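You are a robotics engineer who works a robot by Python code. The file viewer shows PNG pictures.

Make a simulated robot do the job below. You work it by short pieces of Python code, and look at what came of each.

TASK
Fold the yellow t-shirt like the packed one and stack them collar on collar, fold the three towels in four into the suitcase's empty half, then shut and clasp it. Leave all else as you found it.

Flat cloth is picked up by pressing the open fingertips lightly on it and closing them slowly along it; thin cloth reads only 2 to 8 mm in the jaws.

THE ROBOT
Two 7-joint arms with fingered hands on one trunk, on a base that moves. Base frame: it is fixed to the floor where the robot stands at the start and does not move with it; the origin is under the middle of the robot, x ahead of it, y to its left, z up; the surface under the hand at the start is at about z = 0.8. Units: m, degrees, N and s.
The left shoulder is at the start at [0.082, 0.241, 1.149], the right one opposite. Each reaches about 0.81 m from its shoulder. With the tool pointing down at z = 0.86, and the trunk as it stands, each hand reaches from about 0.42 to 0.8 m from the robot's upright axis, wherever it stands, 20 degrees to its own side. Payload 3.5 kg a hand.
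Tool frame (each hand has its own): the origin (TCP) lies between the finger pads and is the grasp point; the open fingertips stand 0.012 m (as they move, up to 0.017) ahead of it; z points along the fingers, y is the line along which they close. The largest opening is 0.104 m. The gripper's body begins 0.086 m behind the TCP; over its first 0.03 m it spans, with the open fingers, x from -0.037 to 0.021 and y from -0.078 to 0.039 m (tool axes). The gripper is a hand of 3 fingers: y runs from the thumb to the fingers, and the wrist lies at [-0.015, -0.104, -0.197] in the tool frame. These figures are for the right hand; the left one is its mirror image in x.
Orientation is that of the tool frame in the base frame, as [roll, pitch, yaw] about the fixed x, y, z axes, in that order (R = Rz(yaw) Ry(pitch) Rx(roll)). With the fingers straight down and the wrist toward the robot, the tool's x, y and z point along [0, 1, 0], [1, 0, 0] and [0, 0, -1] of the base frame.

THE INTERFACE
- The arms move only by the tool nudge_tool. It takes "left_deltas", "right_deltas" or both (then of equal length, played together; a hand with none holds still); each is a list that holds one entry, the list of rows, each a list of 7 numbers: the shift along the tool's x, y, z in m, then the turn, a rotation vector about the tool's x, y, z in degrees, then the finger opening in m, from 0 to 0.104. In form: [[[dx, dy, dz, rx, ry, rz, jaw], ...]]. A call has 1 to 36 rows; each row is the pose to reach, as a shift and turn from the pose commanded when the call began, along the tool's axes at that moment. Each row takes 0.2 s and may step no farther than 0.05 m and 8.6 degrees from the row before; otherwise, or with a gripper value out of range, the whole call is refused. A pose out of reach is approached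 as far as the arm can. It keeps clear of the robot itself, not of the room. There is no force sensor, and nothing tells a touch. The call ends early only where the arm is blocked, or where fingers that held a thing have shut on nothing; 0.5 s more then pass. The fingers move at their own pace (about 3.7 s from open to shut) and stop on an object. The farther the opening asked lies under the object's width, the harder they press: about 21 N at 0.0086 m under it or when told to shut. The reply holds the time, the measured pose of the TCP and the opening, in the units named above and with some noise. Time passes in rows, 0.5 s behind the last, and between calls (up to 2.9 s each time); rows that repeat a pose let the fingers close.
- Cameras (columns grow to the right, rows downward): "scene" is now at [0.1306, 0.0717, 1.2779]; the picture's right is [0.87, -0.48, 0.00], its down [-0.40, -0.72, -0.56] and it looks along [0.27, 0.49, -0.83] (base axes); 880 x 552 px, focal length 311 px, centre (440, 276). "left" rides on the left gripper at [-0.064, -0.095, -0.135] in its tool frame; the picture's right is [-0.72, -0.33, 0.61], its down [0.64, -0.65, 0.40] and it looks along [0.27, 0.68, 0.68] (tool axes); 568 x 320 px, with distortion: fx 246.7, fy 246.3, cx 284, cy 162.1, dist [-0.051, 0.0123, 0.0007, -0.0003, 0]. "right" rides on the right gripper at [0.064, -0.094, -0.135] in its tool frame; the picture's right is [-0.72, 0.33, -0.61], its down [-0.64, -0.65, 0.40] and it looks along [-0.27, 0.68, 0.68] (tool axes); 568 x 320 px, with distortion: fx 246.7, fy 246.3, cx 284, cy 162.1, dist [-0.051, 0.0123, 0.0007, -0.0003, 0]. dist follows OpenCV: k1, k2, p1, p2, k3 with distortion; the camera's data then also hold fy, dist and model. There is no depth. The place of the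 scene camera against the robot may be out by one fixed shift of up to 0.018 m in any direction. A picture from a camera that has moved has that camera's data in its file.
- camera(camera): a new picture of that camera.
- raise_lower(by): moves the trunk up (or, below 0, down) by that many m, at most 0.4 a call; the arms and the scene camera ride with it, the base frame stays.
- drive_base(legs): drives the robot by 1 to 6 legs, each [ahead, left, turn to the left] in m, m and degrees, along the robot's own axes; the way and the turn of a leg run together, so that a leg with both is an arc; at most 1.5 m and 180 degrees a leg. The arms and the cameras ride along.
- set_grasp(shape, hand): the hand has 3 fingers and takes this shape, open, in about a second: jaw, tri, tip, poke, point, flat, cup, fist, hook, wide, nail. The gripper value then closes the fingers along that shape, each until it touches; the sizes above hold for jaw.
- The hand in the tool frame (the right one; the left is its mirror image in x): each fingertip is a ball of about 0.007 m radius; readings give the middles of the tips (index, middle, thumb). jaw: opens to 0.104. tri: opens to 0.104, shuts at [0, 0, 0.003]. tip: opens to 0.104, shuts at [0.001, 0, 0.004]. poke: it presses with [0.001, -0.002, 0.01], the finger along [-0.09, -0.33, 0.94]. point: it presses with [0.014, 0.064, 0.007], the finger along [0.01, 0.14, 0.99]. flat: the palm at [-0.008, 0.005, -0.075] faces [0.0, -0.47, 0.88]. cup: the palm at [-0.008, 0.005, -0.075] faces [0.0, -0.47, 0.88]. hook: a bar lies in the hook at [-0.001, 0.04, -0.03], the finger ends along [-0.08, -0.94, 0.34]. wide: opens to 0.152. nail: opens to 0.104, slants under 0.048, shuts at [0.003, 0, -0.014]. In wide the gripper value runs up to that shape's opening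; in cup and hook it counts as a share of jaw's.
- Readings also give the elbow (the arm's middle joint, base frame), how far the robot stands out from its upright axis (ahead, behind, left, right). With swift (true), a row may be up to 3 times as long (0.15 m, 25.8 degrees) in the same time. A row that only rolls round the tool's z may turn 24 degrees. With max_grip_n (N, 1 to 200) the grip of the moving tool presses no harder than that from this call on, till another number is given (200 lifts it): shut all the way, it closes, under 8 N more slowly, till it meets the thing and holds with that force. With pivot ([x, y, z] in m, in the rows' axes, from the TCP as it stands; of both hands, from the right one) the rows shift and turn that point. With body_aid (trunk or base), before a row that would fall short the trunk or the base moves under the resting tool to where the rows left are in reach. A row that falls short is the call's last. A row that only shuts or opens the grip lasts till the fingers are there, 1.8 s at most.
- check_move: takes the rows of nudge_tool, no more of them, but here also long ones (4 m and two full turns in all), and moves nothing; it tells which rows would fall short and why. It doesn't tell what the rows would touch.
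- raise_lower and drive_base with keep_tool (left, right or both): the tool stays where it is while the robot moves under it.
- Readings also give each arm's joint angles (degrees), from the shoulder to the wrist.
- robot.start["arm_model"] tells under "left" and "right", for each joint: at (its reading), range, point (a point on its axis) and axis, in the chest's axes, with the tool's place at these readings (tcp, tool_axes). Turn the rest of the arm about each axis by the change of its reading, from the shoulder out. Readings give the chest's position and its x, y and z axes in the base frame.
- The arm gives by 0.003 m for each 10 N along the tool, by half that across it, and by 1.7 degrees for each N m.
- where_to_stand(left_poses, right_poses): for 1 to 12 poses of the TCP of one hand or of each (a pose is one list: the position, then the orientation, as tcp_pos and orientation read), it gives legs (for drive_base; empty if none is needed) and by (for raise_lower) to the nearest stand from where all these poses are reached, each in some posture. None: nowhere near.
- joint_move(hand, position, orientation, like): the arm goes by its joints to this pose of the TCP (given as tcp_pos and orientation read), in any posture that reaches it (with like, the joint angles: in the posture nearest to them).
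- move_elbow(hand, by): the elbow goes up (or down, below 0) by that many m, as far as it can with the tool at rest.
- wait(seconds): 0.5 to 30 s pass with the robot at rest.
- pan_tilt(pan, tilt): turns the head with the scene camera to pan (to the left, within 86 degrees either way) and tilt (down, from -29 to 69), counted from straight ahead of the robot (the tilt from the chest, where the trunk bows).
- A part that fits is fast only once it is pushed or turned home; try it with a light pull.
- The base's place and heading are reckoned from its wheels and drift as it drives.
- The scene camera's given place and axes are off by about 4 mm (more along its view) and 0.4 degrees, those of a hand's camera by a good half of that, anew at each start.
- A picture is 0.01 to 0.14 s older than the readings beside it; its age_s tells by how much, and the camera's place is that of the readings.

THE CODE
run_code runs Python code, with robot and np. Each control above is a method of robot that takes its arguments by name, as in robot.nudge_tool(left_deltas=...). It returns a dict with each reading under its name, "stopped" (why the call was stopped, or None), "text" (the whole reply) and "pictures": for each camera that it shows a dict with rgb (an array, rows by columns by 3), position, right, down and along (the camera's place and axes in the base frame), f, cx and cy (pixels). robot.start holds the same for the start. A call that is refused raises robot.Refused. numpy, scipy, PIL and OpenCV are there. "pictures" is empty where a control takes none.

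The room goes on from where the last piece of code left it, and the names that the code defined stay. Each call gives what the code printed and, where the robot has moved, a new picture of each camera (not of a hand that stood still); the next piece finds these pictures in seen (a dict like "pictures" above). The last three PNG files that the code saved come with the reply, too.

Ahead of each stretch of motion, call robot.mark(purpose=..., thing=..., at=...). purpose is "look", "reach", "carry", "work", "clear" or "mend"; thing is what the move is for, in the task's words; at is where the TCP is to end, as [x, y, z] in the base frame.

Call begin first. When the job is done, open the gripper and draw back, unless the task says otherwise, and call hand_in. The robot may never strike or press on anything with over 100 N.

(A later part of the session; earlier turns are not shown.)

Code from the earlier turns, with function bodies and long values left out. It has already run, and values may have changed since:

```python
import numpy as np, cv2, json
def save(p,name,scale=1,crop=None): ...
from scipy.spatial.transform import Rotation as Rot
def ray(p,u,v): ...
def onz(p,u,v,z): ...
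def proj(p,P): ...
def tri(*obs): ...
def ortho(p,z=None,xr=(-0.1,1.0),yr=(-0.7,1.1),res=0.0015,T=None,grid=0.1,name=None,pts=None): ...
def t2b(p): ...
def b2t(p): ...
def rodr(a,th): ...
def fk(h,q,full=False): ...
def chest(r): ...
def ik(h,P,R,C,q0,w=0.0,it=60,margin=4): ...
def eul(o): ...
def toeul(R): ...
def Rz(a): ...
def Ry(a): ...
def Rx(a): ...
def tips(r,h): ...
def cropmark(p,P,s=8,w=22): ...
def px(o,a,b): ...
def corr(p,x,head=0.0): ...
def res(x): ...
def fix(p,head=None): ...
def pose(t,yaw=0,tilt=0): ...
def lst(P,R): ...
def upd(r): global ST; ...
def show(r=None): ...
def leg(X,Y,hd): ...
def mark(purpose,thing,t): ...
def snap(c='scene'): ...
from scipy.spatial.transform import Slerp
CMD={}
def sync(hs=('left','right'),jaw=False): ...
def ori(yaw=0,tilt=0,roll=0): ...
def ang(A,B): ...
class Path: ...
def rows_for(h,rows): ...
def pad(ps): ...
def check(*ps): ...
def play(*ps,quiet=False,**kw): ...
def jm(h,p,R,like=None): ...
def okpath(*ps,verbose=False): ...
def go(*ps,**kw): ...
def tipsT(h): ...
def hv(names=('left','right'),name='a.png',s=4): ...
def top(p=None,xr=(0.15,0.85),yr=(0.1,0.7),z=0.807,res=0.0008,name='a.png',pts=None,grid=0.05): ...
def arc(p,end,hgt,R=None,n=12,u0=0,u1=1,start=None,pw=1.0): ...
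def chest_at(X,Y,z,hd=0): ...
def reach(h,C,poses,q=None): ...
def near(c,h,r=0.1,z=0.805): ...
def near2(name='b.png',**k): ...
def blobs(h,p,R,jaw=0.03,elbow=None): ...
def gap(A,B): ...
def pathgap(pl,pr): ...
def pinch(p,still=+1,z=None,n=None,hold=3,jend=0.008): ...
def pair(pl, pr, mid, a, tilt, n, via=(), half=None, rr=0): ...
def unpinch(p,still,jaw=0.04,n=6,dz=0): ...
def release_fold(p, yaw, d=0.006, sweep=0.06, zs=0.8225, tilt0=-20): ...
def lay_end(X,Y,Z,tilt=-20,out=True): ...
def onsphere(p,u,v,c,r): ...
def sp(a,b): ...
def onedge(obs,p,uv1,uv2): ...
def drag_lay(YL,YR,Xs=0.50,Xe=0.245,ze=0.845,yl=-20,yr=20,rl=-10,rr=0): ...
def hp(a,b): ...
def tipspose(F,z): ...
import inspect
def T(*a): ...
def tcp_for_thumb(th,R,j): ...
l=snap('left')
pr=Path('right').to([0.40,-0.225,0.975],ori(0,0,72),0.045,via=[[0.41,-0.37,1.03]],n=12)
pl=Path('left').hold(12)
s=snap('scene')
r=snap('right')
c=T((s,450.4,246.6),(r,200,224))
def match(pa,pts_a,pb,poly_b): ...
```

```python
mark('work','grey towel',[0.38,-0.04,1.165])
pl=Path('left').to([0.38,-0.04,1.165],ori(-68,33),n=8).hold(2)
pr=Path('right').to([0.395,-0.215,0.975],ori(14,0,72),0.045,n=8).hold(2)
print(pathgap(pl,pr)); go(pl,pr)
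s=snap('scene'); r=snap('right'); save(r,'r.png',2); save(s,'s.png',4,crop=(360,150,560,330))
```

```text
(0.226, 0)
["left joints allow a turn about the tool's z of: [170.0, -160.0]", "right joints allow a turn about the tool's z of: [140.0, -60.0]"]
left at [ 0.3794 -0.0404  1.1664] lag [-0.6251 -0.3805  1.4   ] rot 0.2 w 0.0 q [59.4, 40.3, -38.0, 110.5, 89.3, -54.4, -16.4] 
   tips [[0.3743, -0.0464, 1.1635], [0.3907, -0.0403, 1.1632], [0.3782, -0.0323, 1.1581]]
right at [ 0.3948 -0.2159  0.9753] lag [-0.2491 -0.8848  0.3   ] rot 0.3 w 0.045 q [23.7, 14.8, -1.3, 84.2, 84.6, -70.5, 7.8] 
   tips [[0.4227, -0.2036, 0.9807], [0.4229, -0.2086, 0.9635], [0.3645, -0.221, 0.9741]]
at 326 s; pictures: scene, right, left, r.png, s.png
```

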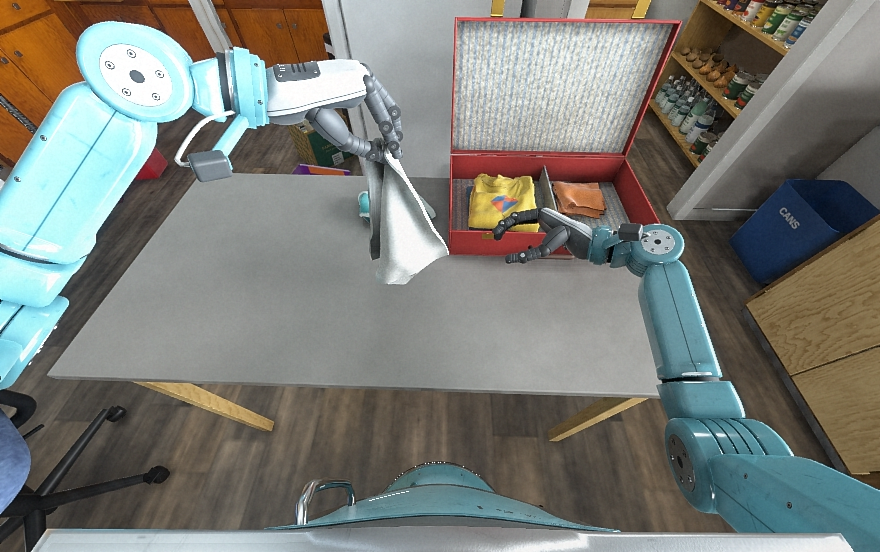

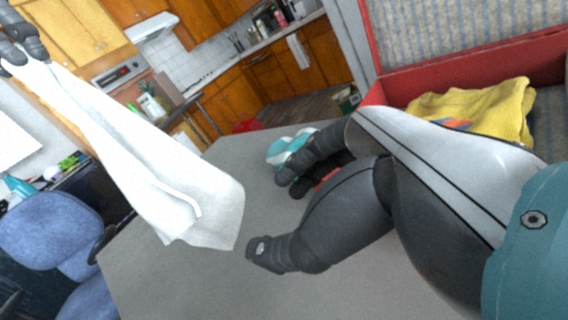

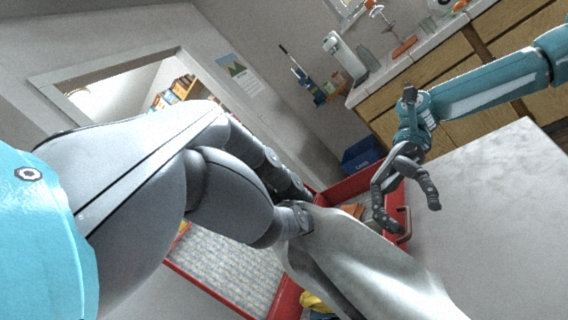

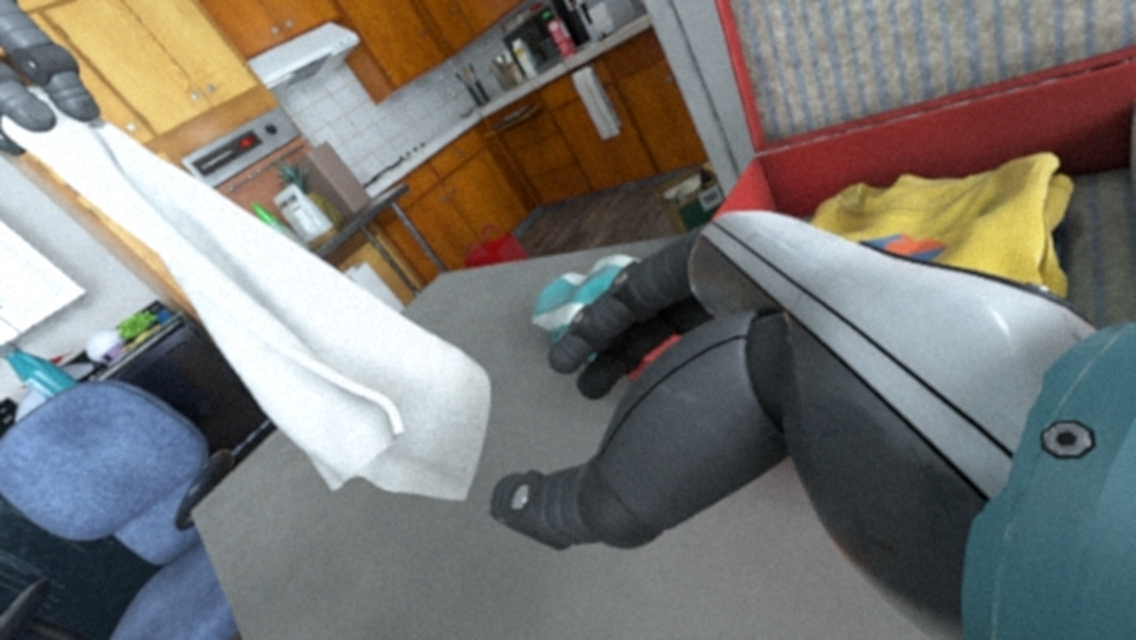

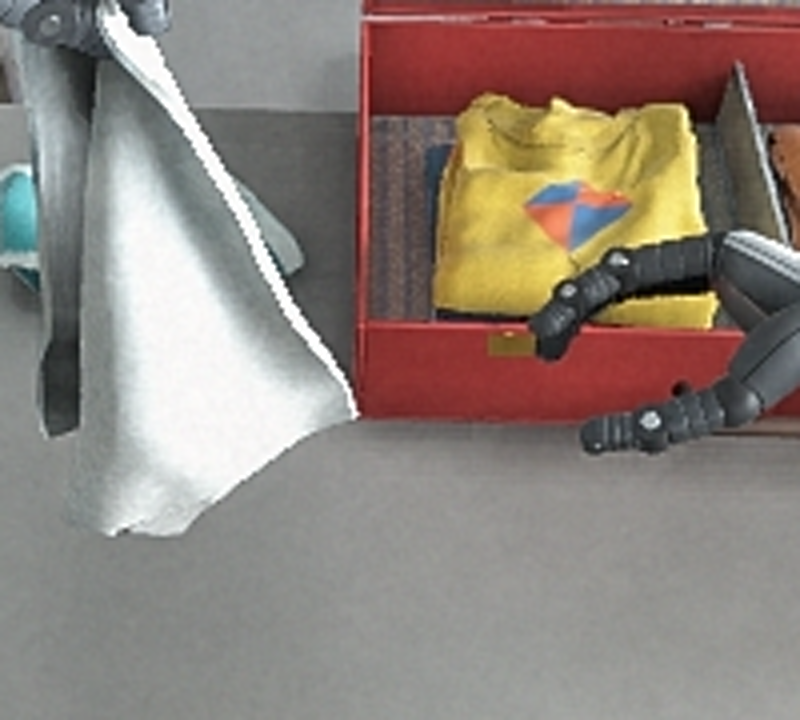

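```python
c=T((s,448.8,253.5),(r,199.5,216)); print(c, np.linalg.norm(c[0]-CMD['left'][0]))
print('upper edge',match(r,[(195,203),(175,191),(150,177)],s,[(449,253),(446,245),(434,229),(420,200),(398,162)]))
print('lower edge',match(r,[(192,222),(180,233),(167,245)],s,[(449,253),(439,257),(422,268),(408,281),(388,283)]))
```

```text
(array([ 0.3773, -0.1147,  0.9674]), ([0.0005900977747736854, 0.0005900977747736294],)) 0.2112655674737367
upper edge [(array([ 0.385, -0.11 ,  0.979]), 0.0001), (array([ 0.381, -0.102,  0.999]), 0.0), (array([ 0.376, -0.093,  1.023]), 0.0001)]
lower edge [(array([ 0.372, -0.096,  0.961]), 0.0), (array([ 0.359, -0.071,  0.952]), 0.0), (array([ 0.343, -0.052,  0.945]), 0.0)]
at 326 s; pictures: none, as the robot has not moved
```

```python
g=np.array([0.376,-0.094,0.977]); Rg=ori(15,0,72)
mark('reach','grey towel',g)
pr=Path('right').to(g,Rg,0.04,via=[[0.388,-0.15,0.985]],n=8)
for jj in (0.03,0.02,0.012,0,0): pr.add(g,Rg,jj)
pr.hold(2)
print(pathgap(Path('left').hold(15),pr)); go(pr)
s=snap('scene'); r=snap('right'); save(r,'r.png',2); save(s,'s.png',4,crop=(360,150,560,330))
```

```text
(0.167, 11)
["right joints allow a turn about the tool's z of: [140.0, -70.0]"]
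right at [ 0.3758 -0.0941  0.9773] lag [-0.183  -0.0911  0.3   ] rot 0.5 w 0.0 q [23.7, 12.7, -21.1, 90.9, 78.1, -52.3, 19.0] 
   tips [[0.3787, -0.0867, 0.9812], [0.3793, -0.0939, 0.9654], [0.3682, -0.0917, 0.9757]]
at 332 s; pictures: scene, right, r.png, s.png
```

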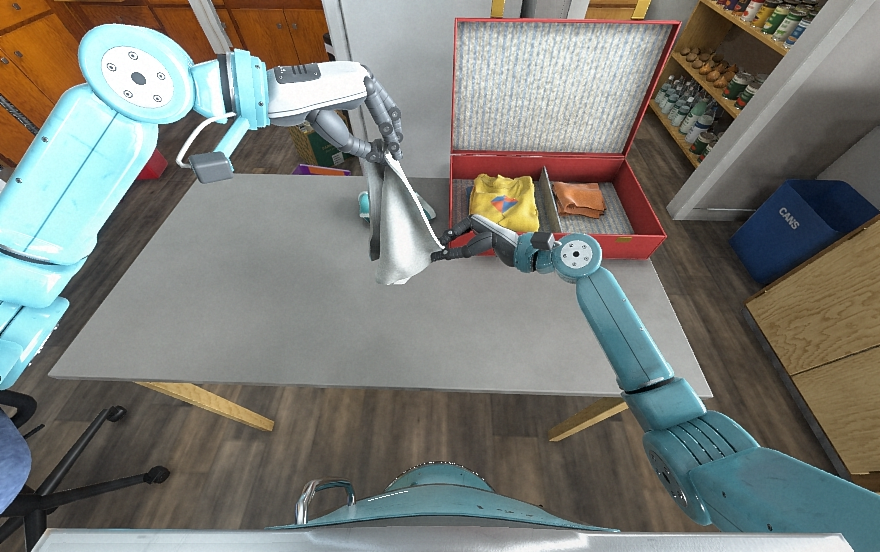

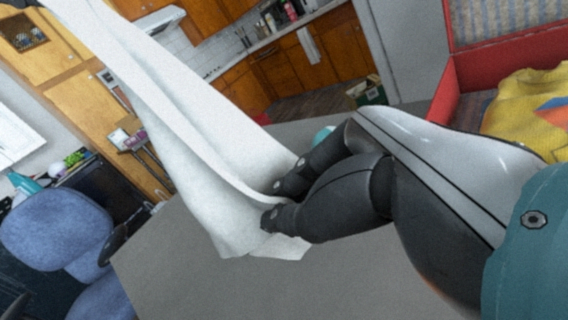

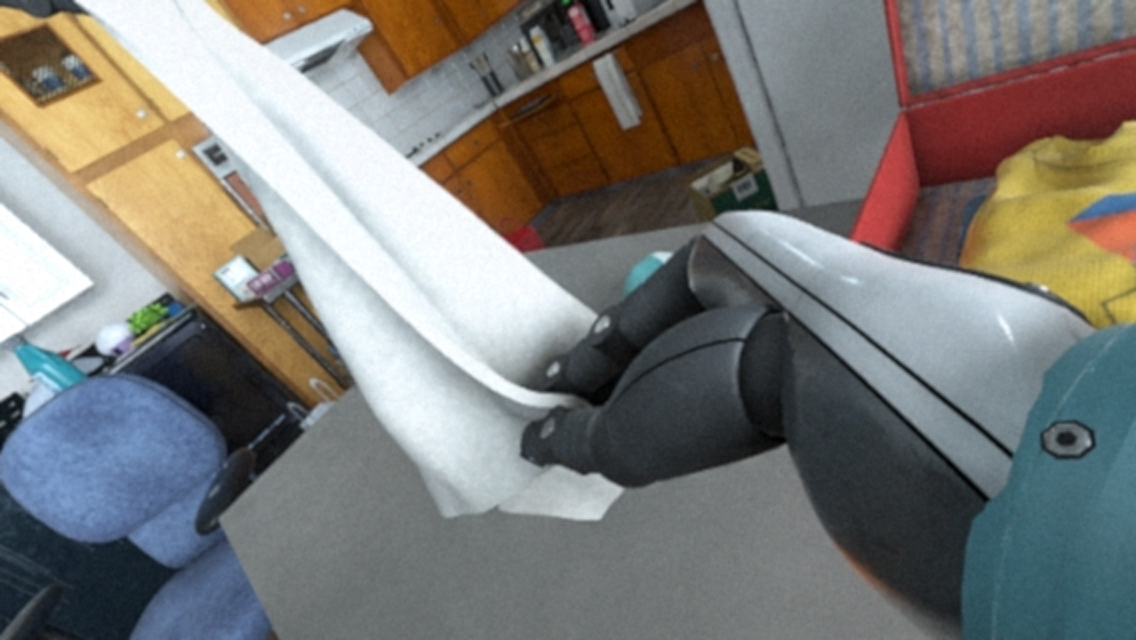

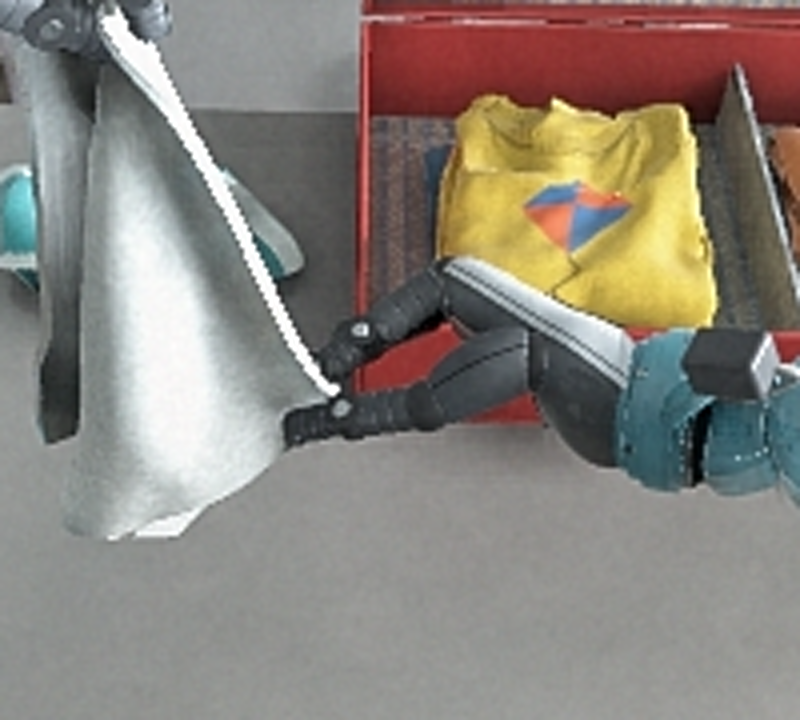

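```python
YL,YR=0.130,-0.064
mark('work','grey towel',[0.45,YR,1.09])
n=14
pl=Path('left'); pr=Path('right')
pL0,RL0,_=pl.last; pR0,RR0,_=pr.last
m0=(pL0+pR0)/2; m1=np.array([0.45,(YL+YR)/2,1.09]); d0=pL0-pR0; a0=np.arctan2(d0[2],d0[1])
sL=Slerp([0,1],Rot.from_matrix([RL0,ori(-22,25,-10)])); sR=Slerp([0,1],Rot.from_matrix([RR0,ori(20,25,10)]))
for u in np.linspace(0,1,n+1)[1:]:
    s_=0.35*u+0.65*(0.5-0.5*np.cos(np.pi*u)); a=a0*(1-s_); m=m0+(m1-m0)*s_
    d=np.array([d0[0]*(1-s_),np.cos(a)*0.194,np.sin(a)*0.194])
    pl.add(m+d/2,sL(s_).as_matrix()); pr.add(m-d/2,sR(s_).as_matrix())
print(pathgap(pl,pr)); go(pl,pr)
s=snap('scene'); save(s,'s.png',3,crop=(230,100,530,330))
```

```text
(0.161, 11)
["left joints allow a turn about the tool's z of: [180.0, -150.0]", "right joints allow a turn about the tool's z of: [80.0, -150.0]"]
left at [0.4491 0.128  1.0916] lag [-0.8889 -2.0436  1.6   ] rot 0.6 w 0.0 q [45.9, 56.8, -33.5, 110.9, 61.5, -46.4, 19.4] 
   tips [[0.4488, 0.1198, 1.0894], [0.4568, 0.1351, 1.0862], [0.4422, 0.1318, 1.0846]]
right at [ 0.4495 -0.0627  1.0906] lag [-0.5478  1.3392  0.6   ] rot 0.2 w 0.0 q [54.5, 10.6, -47.7, 104.7, 16.9, -71.2, 41.4] 
   tips [[0.4528, -0.0546, 1.0891], [0.4569, -0.0712, 1.0871], [0.4453, -0.0636, 1.0837]]
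at 336 s; pictures: scene, right, left, s.png
```

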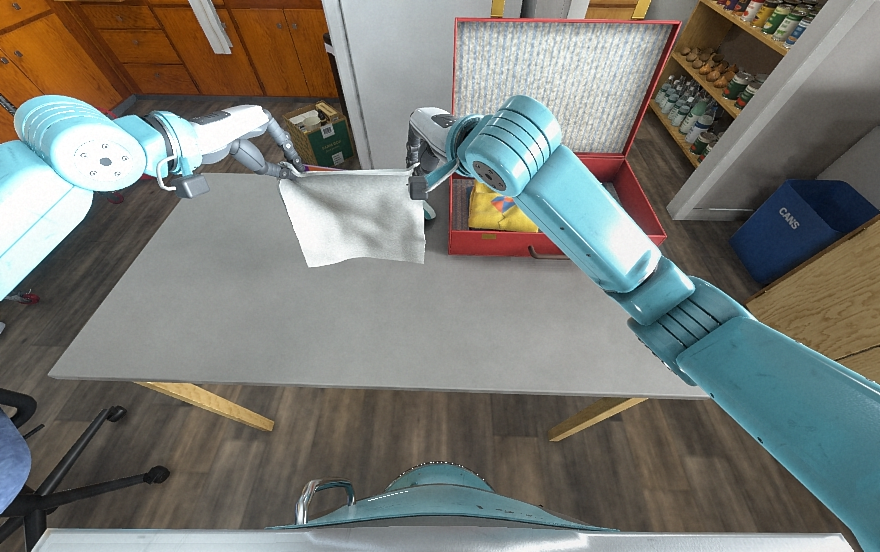

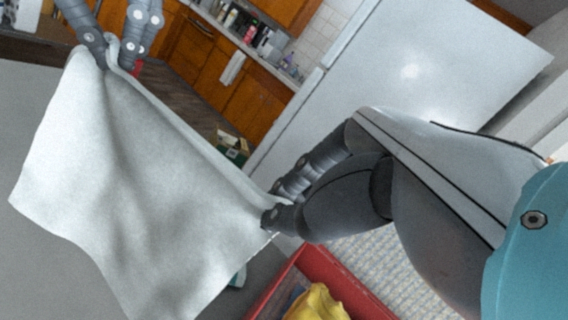

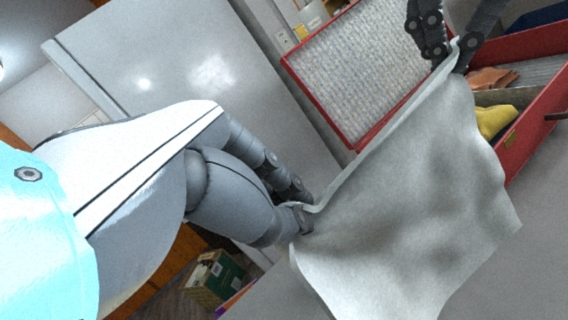

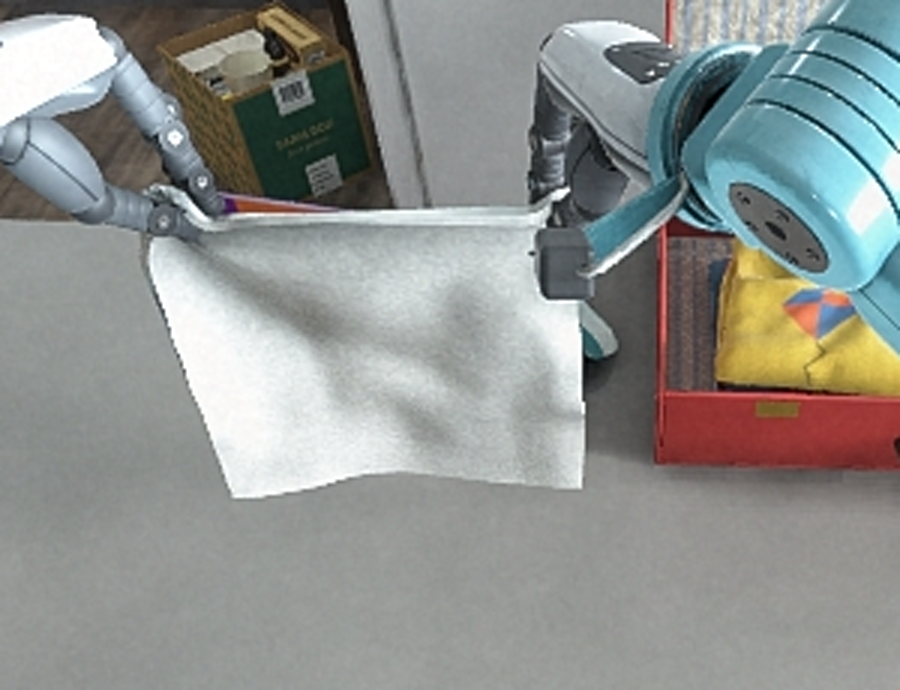

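```python
l=snap('left'); r=snap('right')
print(T((s,307.5,266),(r,8,201)),T((s,424,262.5),(l,522,226)))
YL,YR=0.127,-0.061
mark('work','grey towel',[0.25,YR,0.845])
pl,pr=drag_lay(YL,YR,Xs=0.495,Xe=0.25,yl=-22,yr=20,rl=-10,rr=10)
go(pl,pr)
s=snap('scene'); top(s,xr=(0.17,0.56),yr=(-0.16,0.24),z=0.806,res=0.0005,grid=0.02)
```

```text
(array([0.4283, 0.1844, 0.8593]), ([0.001342120798747768, 0.0013421207987480003],)) (array([ 0.4339, -0.0648,  0.8672]), ([0.00040392352647012394, 0.00040392352647022537],))
(0.126, 19)
["left joints allow a turn about the tool's z of: [20.0, -80.0]", "right joints allow a turn about the tool's z of: [30.0, -80.0]"]
left at [0.2496 0.1254 0.8461] lag [-0.3787 -1.5797  1.1   ] rot 0.8 w 0.0 q [-14.8, 54.8, -21.6, 125.9, 13.6, -30.5, 35.4] 
   tips [[0.2492, 0.117, 0.8426], [0.2563, 0.1335, 0.8408], [0.24, 0.1299, 0.8401]]
right at [ 0.2498 -0.0604  0.845 ] lag [-0.1509  0.635   0.    ] rot 0.6 w 0.0 q [15.6, 15.2, -64.6, 113.7, -20.8, -65.7, 53.5] 
   tips [[0.2532, -0.0527, 0.842], [0.2566, -0.0696, 0.8418], [0.2448, -0.062, 0.8388]]
at 342 s; pictures: scene, right, left, a.png
```

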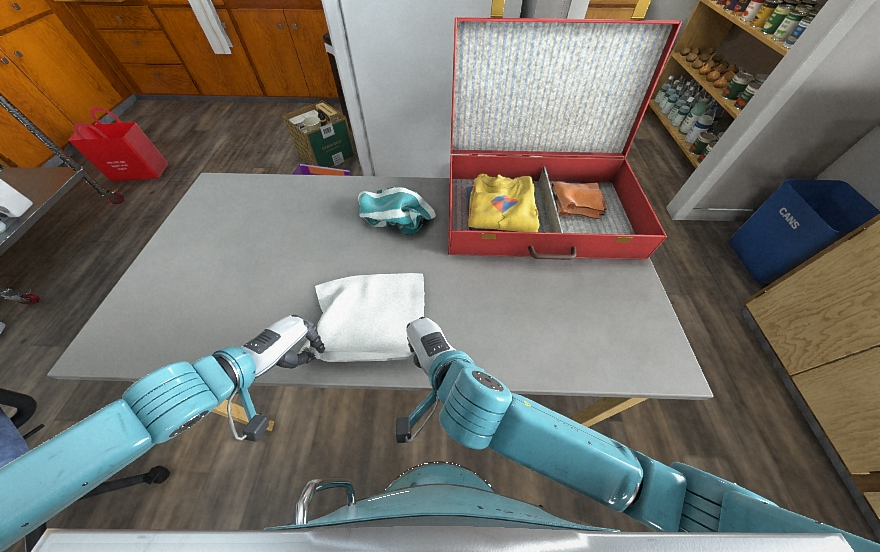

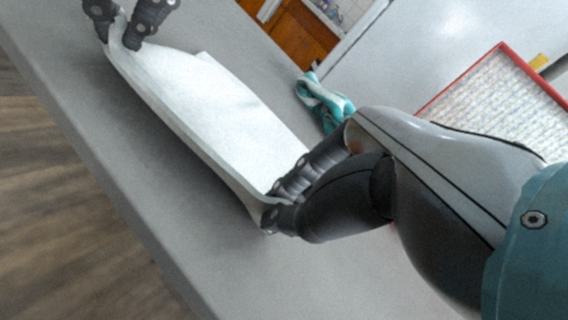

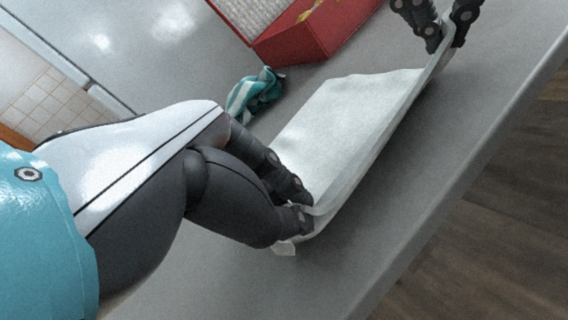

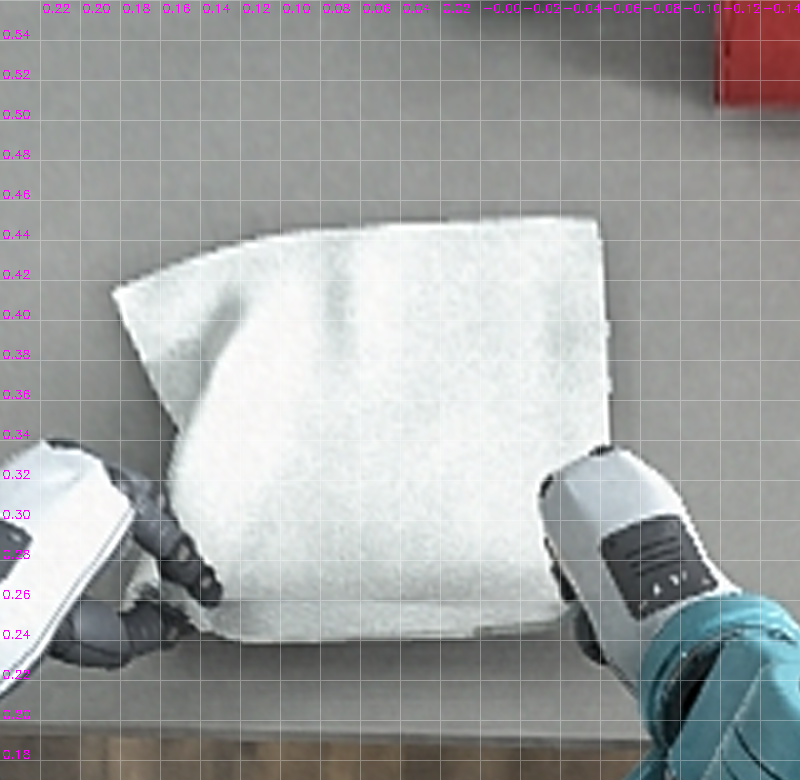

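```python
l=snap('left'); r=snap('right')
print(proj(l,t2b([0.412,0.183,0.805])),proj(r,t2b([0.412,0.183,0.805])))
print(b2t(onz(l,285,250,0.805)))
save(l,'l.png',4,crop=(220,60,480,290)); save(r,'r.png',4,crop=(60,0,330,250)); save(s,'s.png',7,crop=(280,260,440,380))
```

```text
[225.5274 207.977 ] [198.3481  48.7159]
[0.2732 0.1562 0.805 ]
at 342 s; pictures: l.png, r.png, s.png
```

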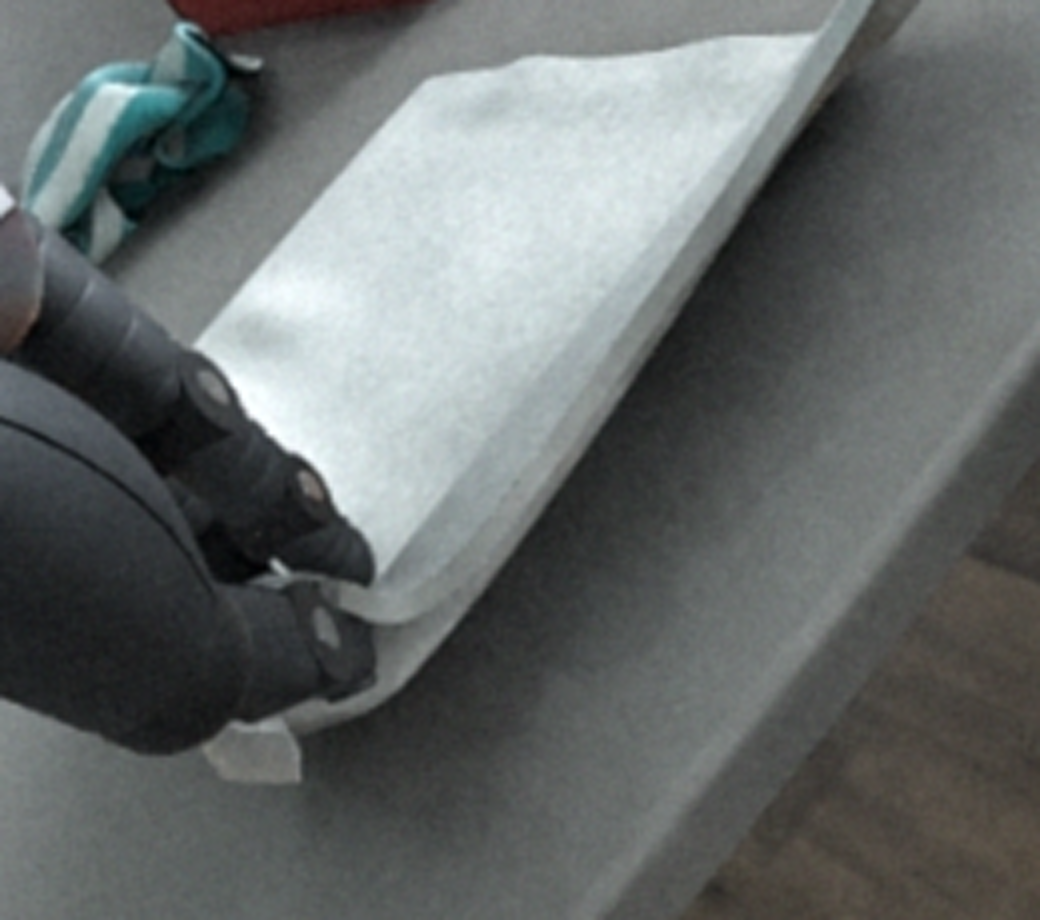

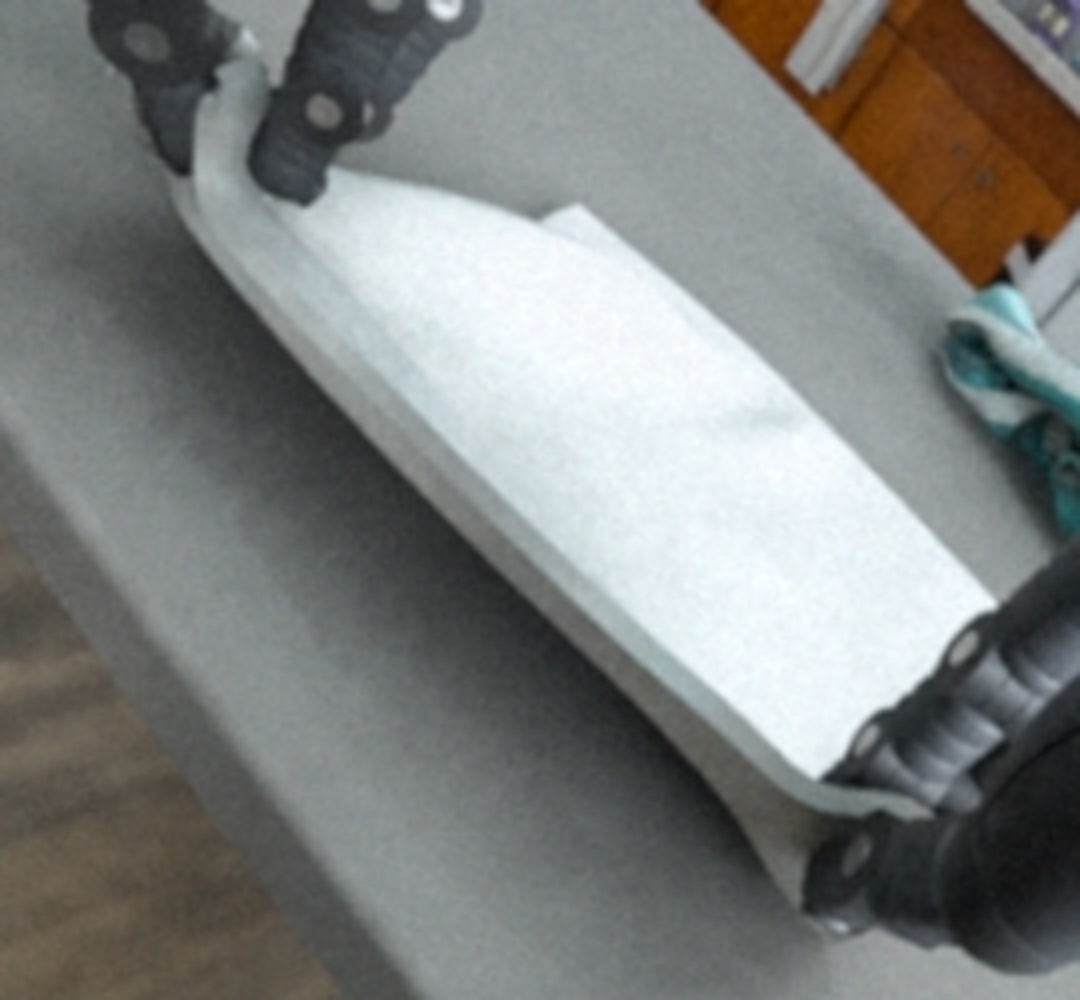

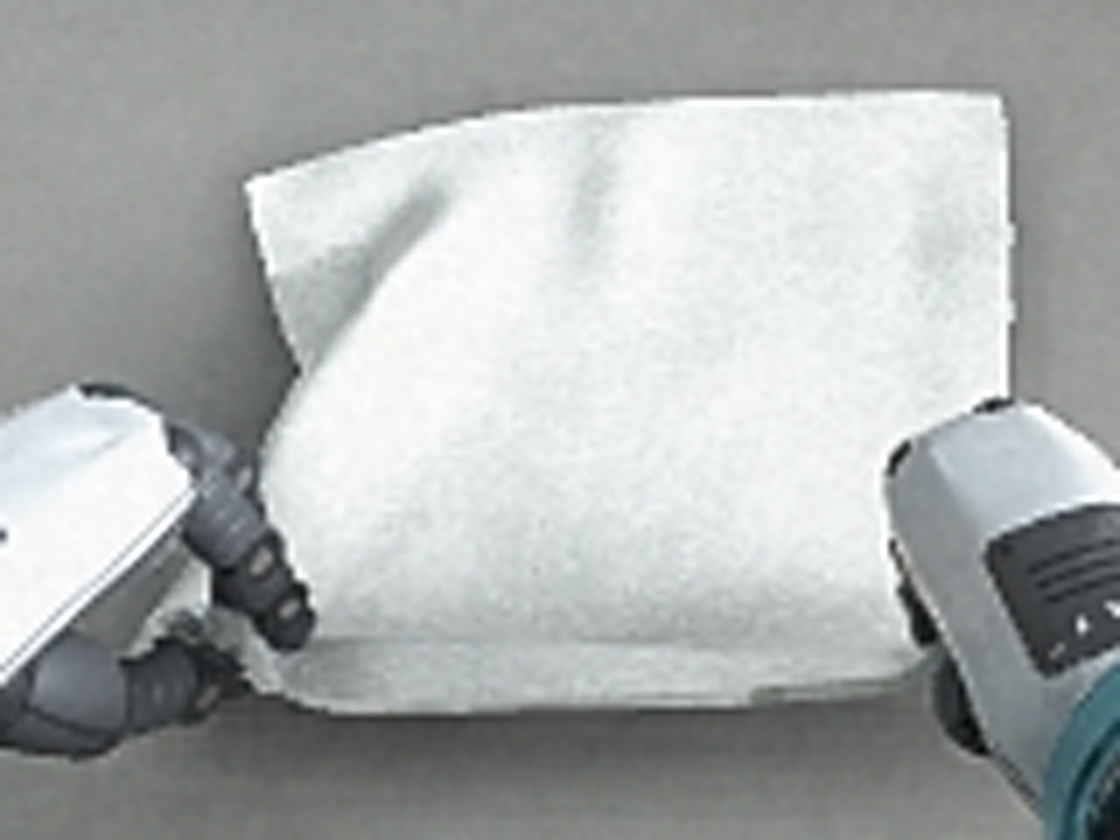

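```python
mark('mend','grey towel',[0.47,-0.06,1.08])
YL,YR=0.130,-0.058
pl=Path('left').to([0.47,YL,1.08],ori(-12,22,-45),via=[[0.31,YL,0.91],[0.40,YL,1.01]],n=14)
pr=Path('right').to([0.47,YR,1.08],ori(15,22,8),via=[[0.31,YR,0.91],[0.40,YR,1.01]],n=14)
print(pathgap(pl,pr)); go(pl,pr)
s=snap('scene'); save(s,'s.png',3,crop=(230,100,530,330)); l=snap('left'); r=snap('right'); save(r,'r.png',2); save(l,'l.png',2)
```

```text
(0.129, 0)
["left joints allow a turn about the tool's z of: [70.0, -160.0]", "right joints allow a turn about the tool's z of: [90.0, -120.0]"]
left at [0.4695 0.1297 1.0815] lag [-0.4737 -0.3146  1.5   ] rot 0.5 w 0.0 q [44.9, 52.1, -32.5, 87.8, 108.0, -41.1, -5.8] 
   tips [[0.469, 0.1218, 1.0843], [0.476, 0.1323, 1.072], [0.4596, 0.1302, 1.0742]]
right at [ 0.4702 -0.0583  1.0803] lag [ 0.2436 -0.2657  0.3   ] rot 0.3 w 0.0 q [55.2, 4.3, -46.2, 97.3, 11.2, -75.3, 41.0] 
   tips [[0.4743, -0.0506, 1.0783], [0.4767, -0.0677, 1.077], [0.4657, -0.0591, 1.0736]]
at 346 s; pictures: scene, right, left, s.png, r.png, l.png
```

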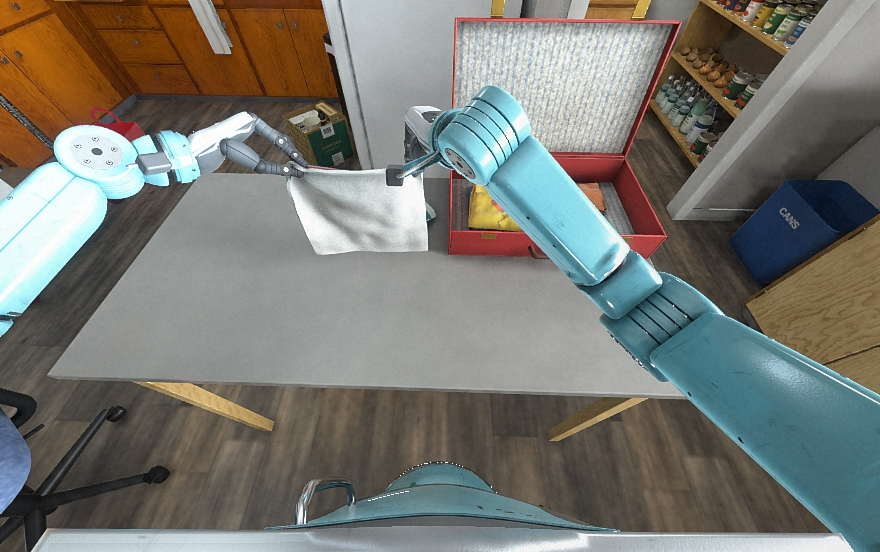

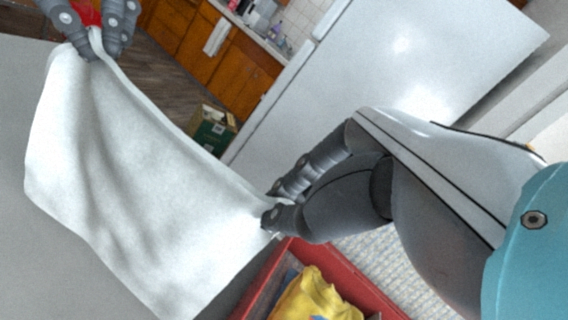

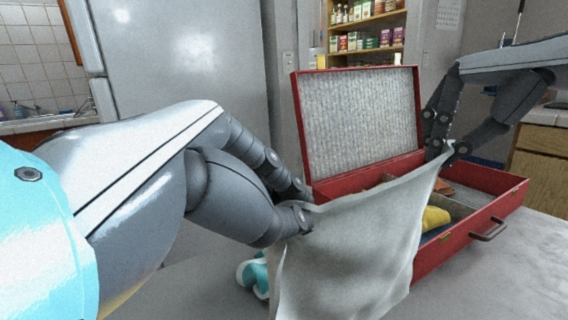

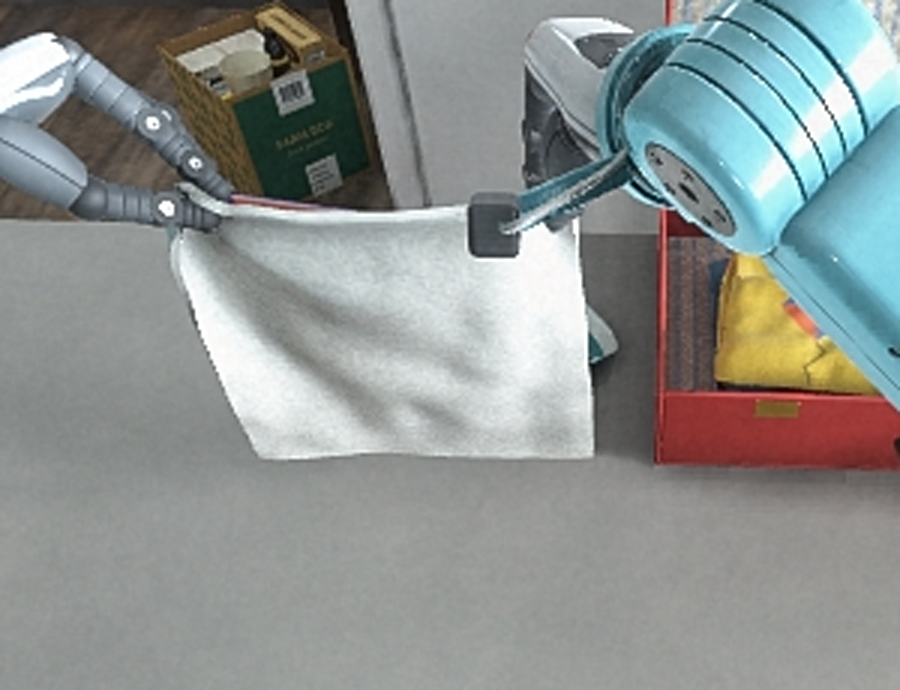

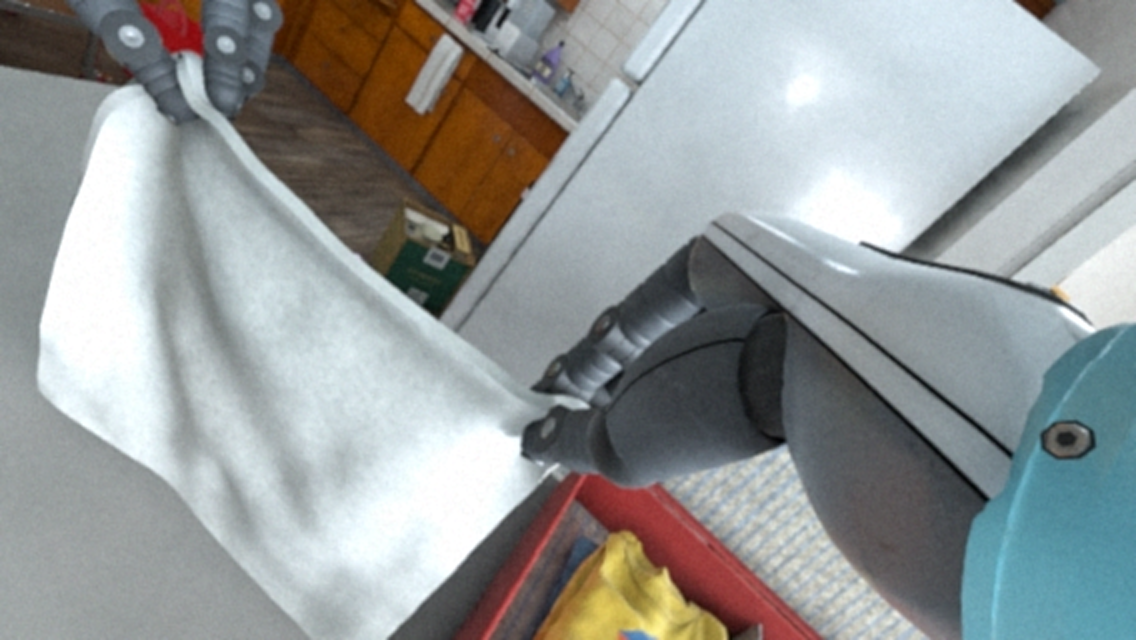

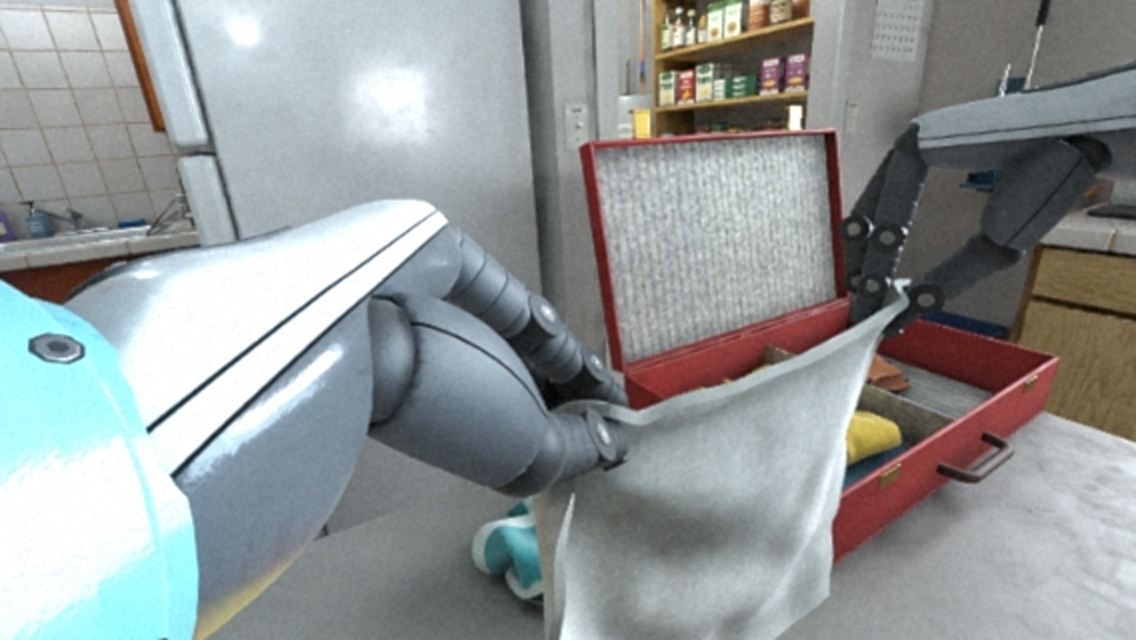

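```python
YL,YR=0.133,-0.060
mark('work','grey towel',[0.265,YR,0.86])
pl=Path('left'); pr=Path('right')
for p,Y,R in ((pl,YL,ori(-10,18,-42)),(pr,YR,ori(15,15,5))):
    p.to([0.262,Y,0.862],R,via=[[0.485,Y,1.045],[0.455,Y,0.99],[0.38,Y,0.915],[0.31,Y,0.872]],n=18)
print(pathgap(pl,pr)); go(pl,pr)
s=snap('scene'); top(s,xr=(0.17,0.56),yr=(-0.16,0.24),z=0.806,res=0.0005,grid=0.02)
```

```text
(0.159, 0)
["left joints allow a turn about the tool's z of: [160.0, -10.0]", "right joints allow a turn about the tool's z of: [30.0, -280.0]"]
left at [0.2612 0.1312 0.8622] lag [-0.7681 -1.7691  0.2   ] rot 0.5 w 0.0 q [-16.2, 52.1, -11.9, 106.8, 119.8, -22.1, -42.0] 
   tips [[0.2614, 0.1232, 0.8645], [0.2669, 0.1348, 0.8525], [0.2508, 0.1316, 0.8556]]
right at [ 0.2614 -0.0604  0.8617] lag [-0.6353 -0.3846 -0.3   ] rot 0.4 w 0.0 q [17.1, 12.6, -64.2, 114.3, -22.1, -71.7, 55.5] 
   tips [[0.2653, -0.053, 0.8587], [0.2673, -0.0702, 0.8584], [0.2561, -0.0616, 0.8556]]
at 350 s; pictures: scene, right, left, a.png
```

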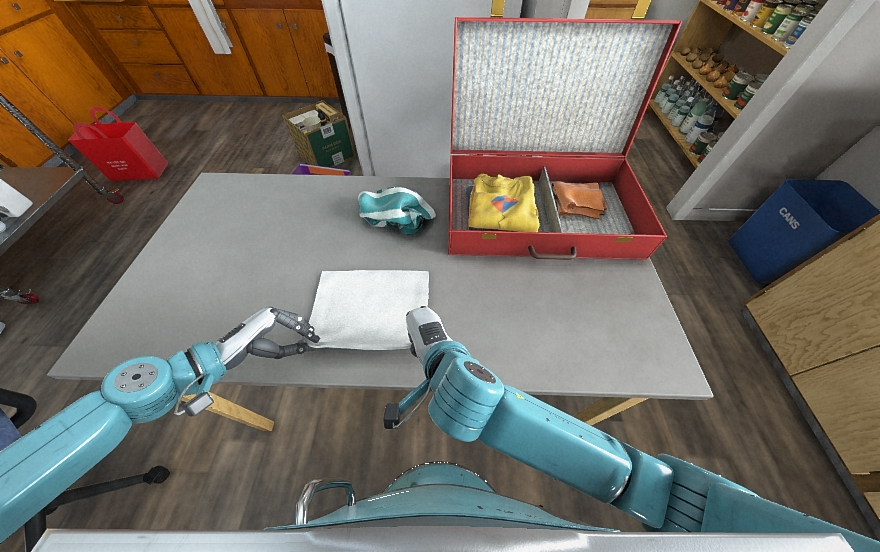

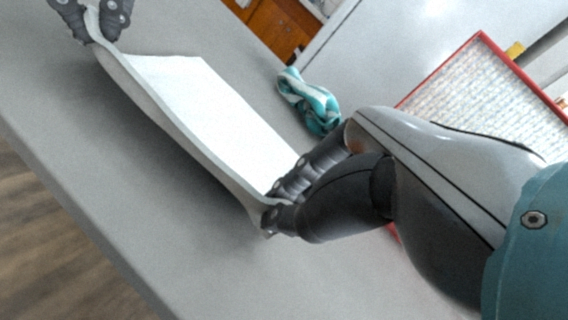

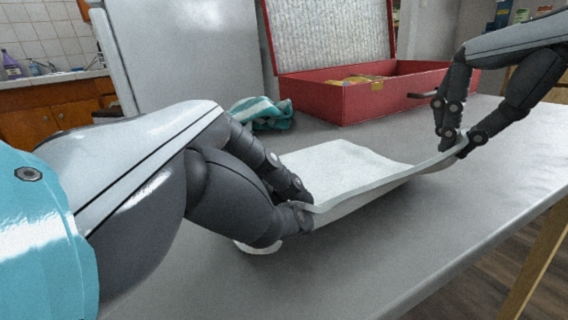

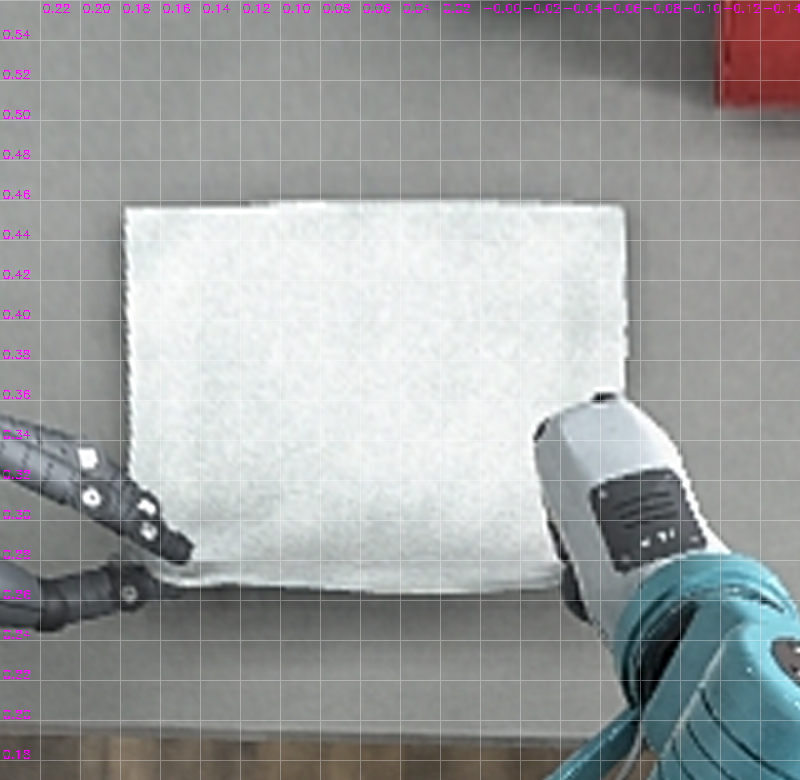

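```python
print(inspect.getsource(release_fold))
mark('work','grey towel',[0.432,-0.055,0.828])
pl=arc(Path('left'),[0.432,0.137,0.831],0.07,ori(-6,-28,-32),n=13)
pr=arc(Path('right'),[0.434,-0.055,0.828],0.07,ori(10,-28,5),n=13)
print(pathgap(pl,pr)); go(pl,pr)
s=snap('scene'); top(s,xr=(0.24,0.56),yr=(-0.16,0.24),z=0.812,res=0.0005,grid=0.02)
l=snap('left'); r=snap('right'); save(r,'r.png',2); save(l,'l.png',2)
```

```text
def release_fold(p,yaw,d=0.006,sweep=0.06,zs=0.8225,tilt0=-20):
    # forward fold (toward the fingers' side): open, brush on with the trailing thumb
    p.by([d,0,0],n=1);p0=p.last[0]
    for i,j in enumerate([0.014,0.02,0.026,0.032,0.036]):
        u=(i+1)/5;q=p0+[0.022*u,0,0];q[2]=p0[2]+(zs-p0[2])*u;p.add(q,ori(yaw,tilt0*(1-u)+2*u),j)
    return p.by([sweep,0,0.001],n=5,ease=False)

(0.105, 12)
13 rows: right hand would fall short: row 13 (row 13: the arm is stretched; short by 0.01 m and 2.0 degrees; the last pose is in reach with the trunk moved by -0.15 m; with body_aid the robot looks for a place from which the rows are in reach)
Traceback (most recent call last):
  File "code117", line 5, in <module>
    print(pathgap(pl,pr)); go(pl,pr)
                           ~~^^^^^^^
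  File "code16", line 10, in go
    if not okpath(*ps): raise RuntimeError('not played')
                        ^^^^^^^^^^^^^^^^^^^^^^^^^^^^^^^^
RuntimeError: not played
at 350 s; pictures: scene
```

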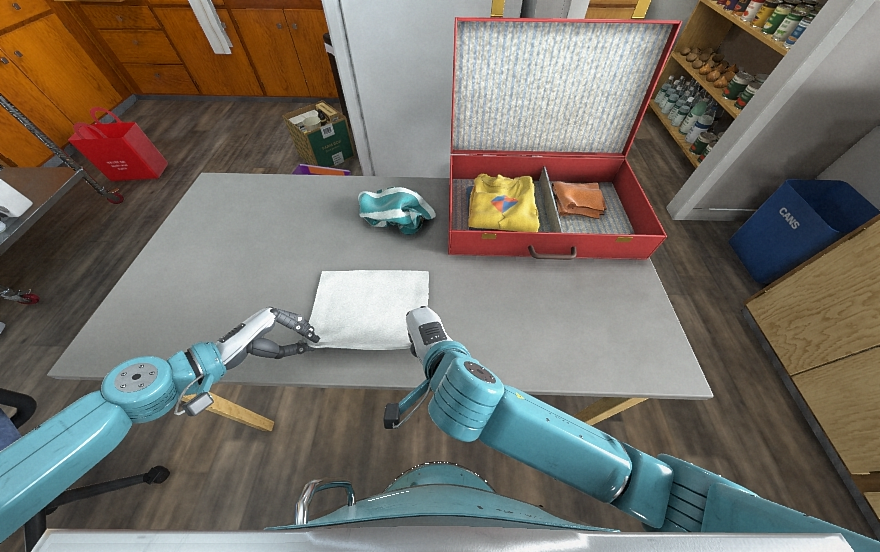

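```python
pl=arc(Path('left'),[0.432,0.137,0.831],0.07,ori(-6,-28,-32),n=13)
pr=arc(Path('right'),[0.434,-0.055,0.828],0.07,ori(18,-24,16),n=13)
print(pathgap(pl,pr)); go(pl,pr)
s=snap('scene'); top(s,xr=(0.24,0.56),yr=(-0.16,0.24),z=0.812,res=0.0005,grid=0.02)
l=snap('left'); r=snap('right'); save(r,'r.png',2); save(l,'l.png',2)
```

```text
(0.14, 12)
["left joints allow a turn about the tool's z of: [20.0, -60.0]", "right joints allow a turn about the tool's z of: [10.0, -10.0]"]
left at [0.4321 0.1352 0.8324] lag [ 0.0944 -1.7854  1.4   ] rot 0.1 w 0.0 q [56.4, 33.0, -57.1, 49.9, 86.6, -63.2, 13.3] 
   tips [[0.4317, 0.1274, 0.8322], [0.4297, 0.1417, 0.8229], [0.42, 0.1356, 0.8351]]
right at [ 0.4328 -0.0545  0.8288] lag [-1.1721  0.5172  0.8   ] rot 0.3 w 0.0 q [64.7, -13.6, -52.3, 22.2, 49.2, -61.2, 17.8] 
   tips [[0.4336, -0.0471, 0.824], [0.4358, -0.0639, 0.8215], [0.4249, -0.056, 0.8276]]
at 353 s; pictures: scene, right, left, a.png, r.png, l.png
```

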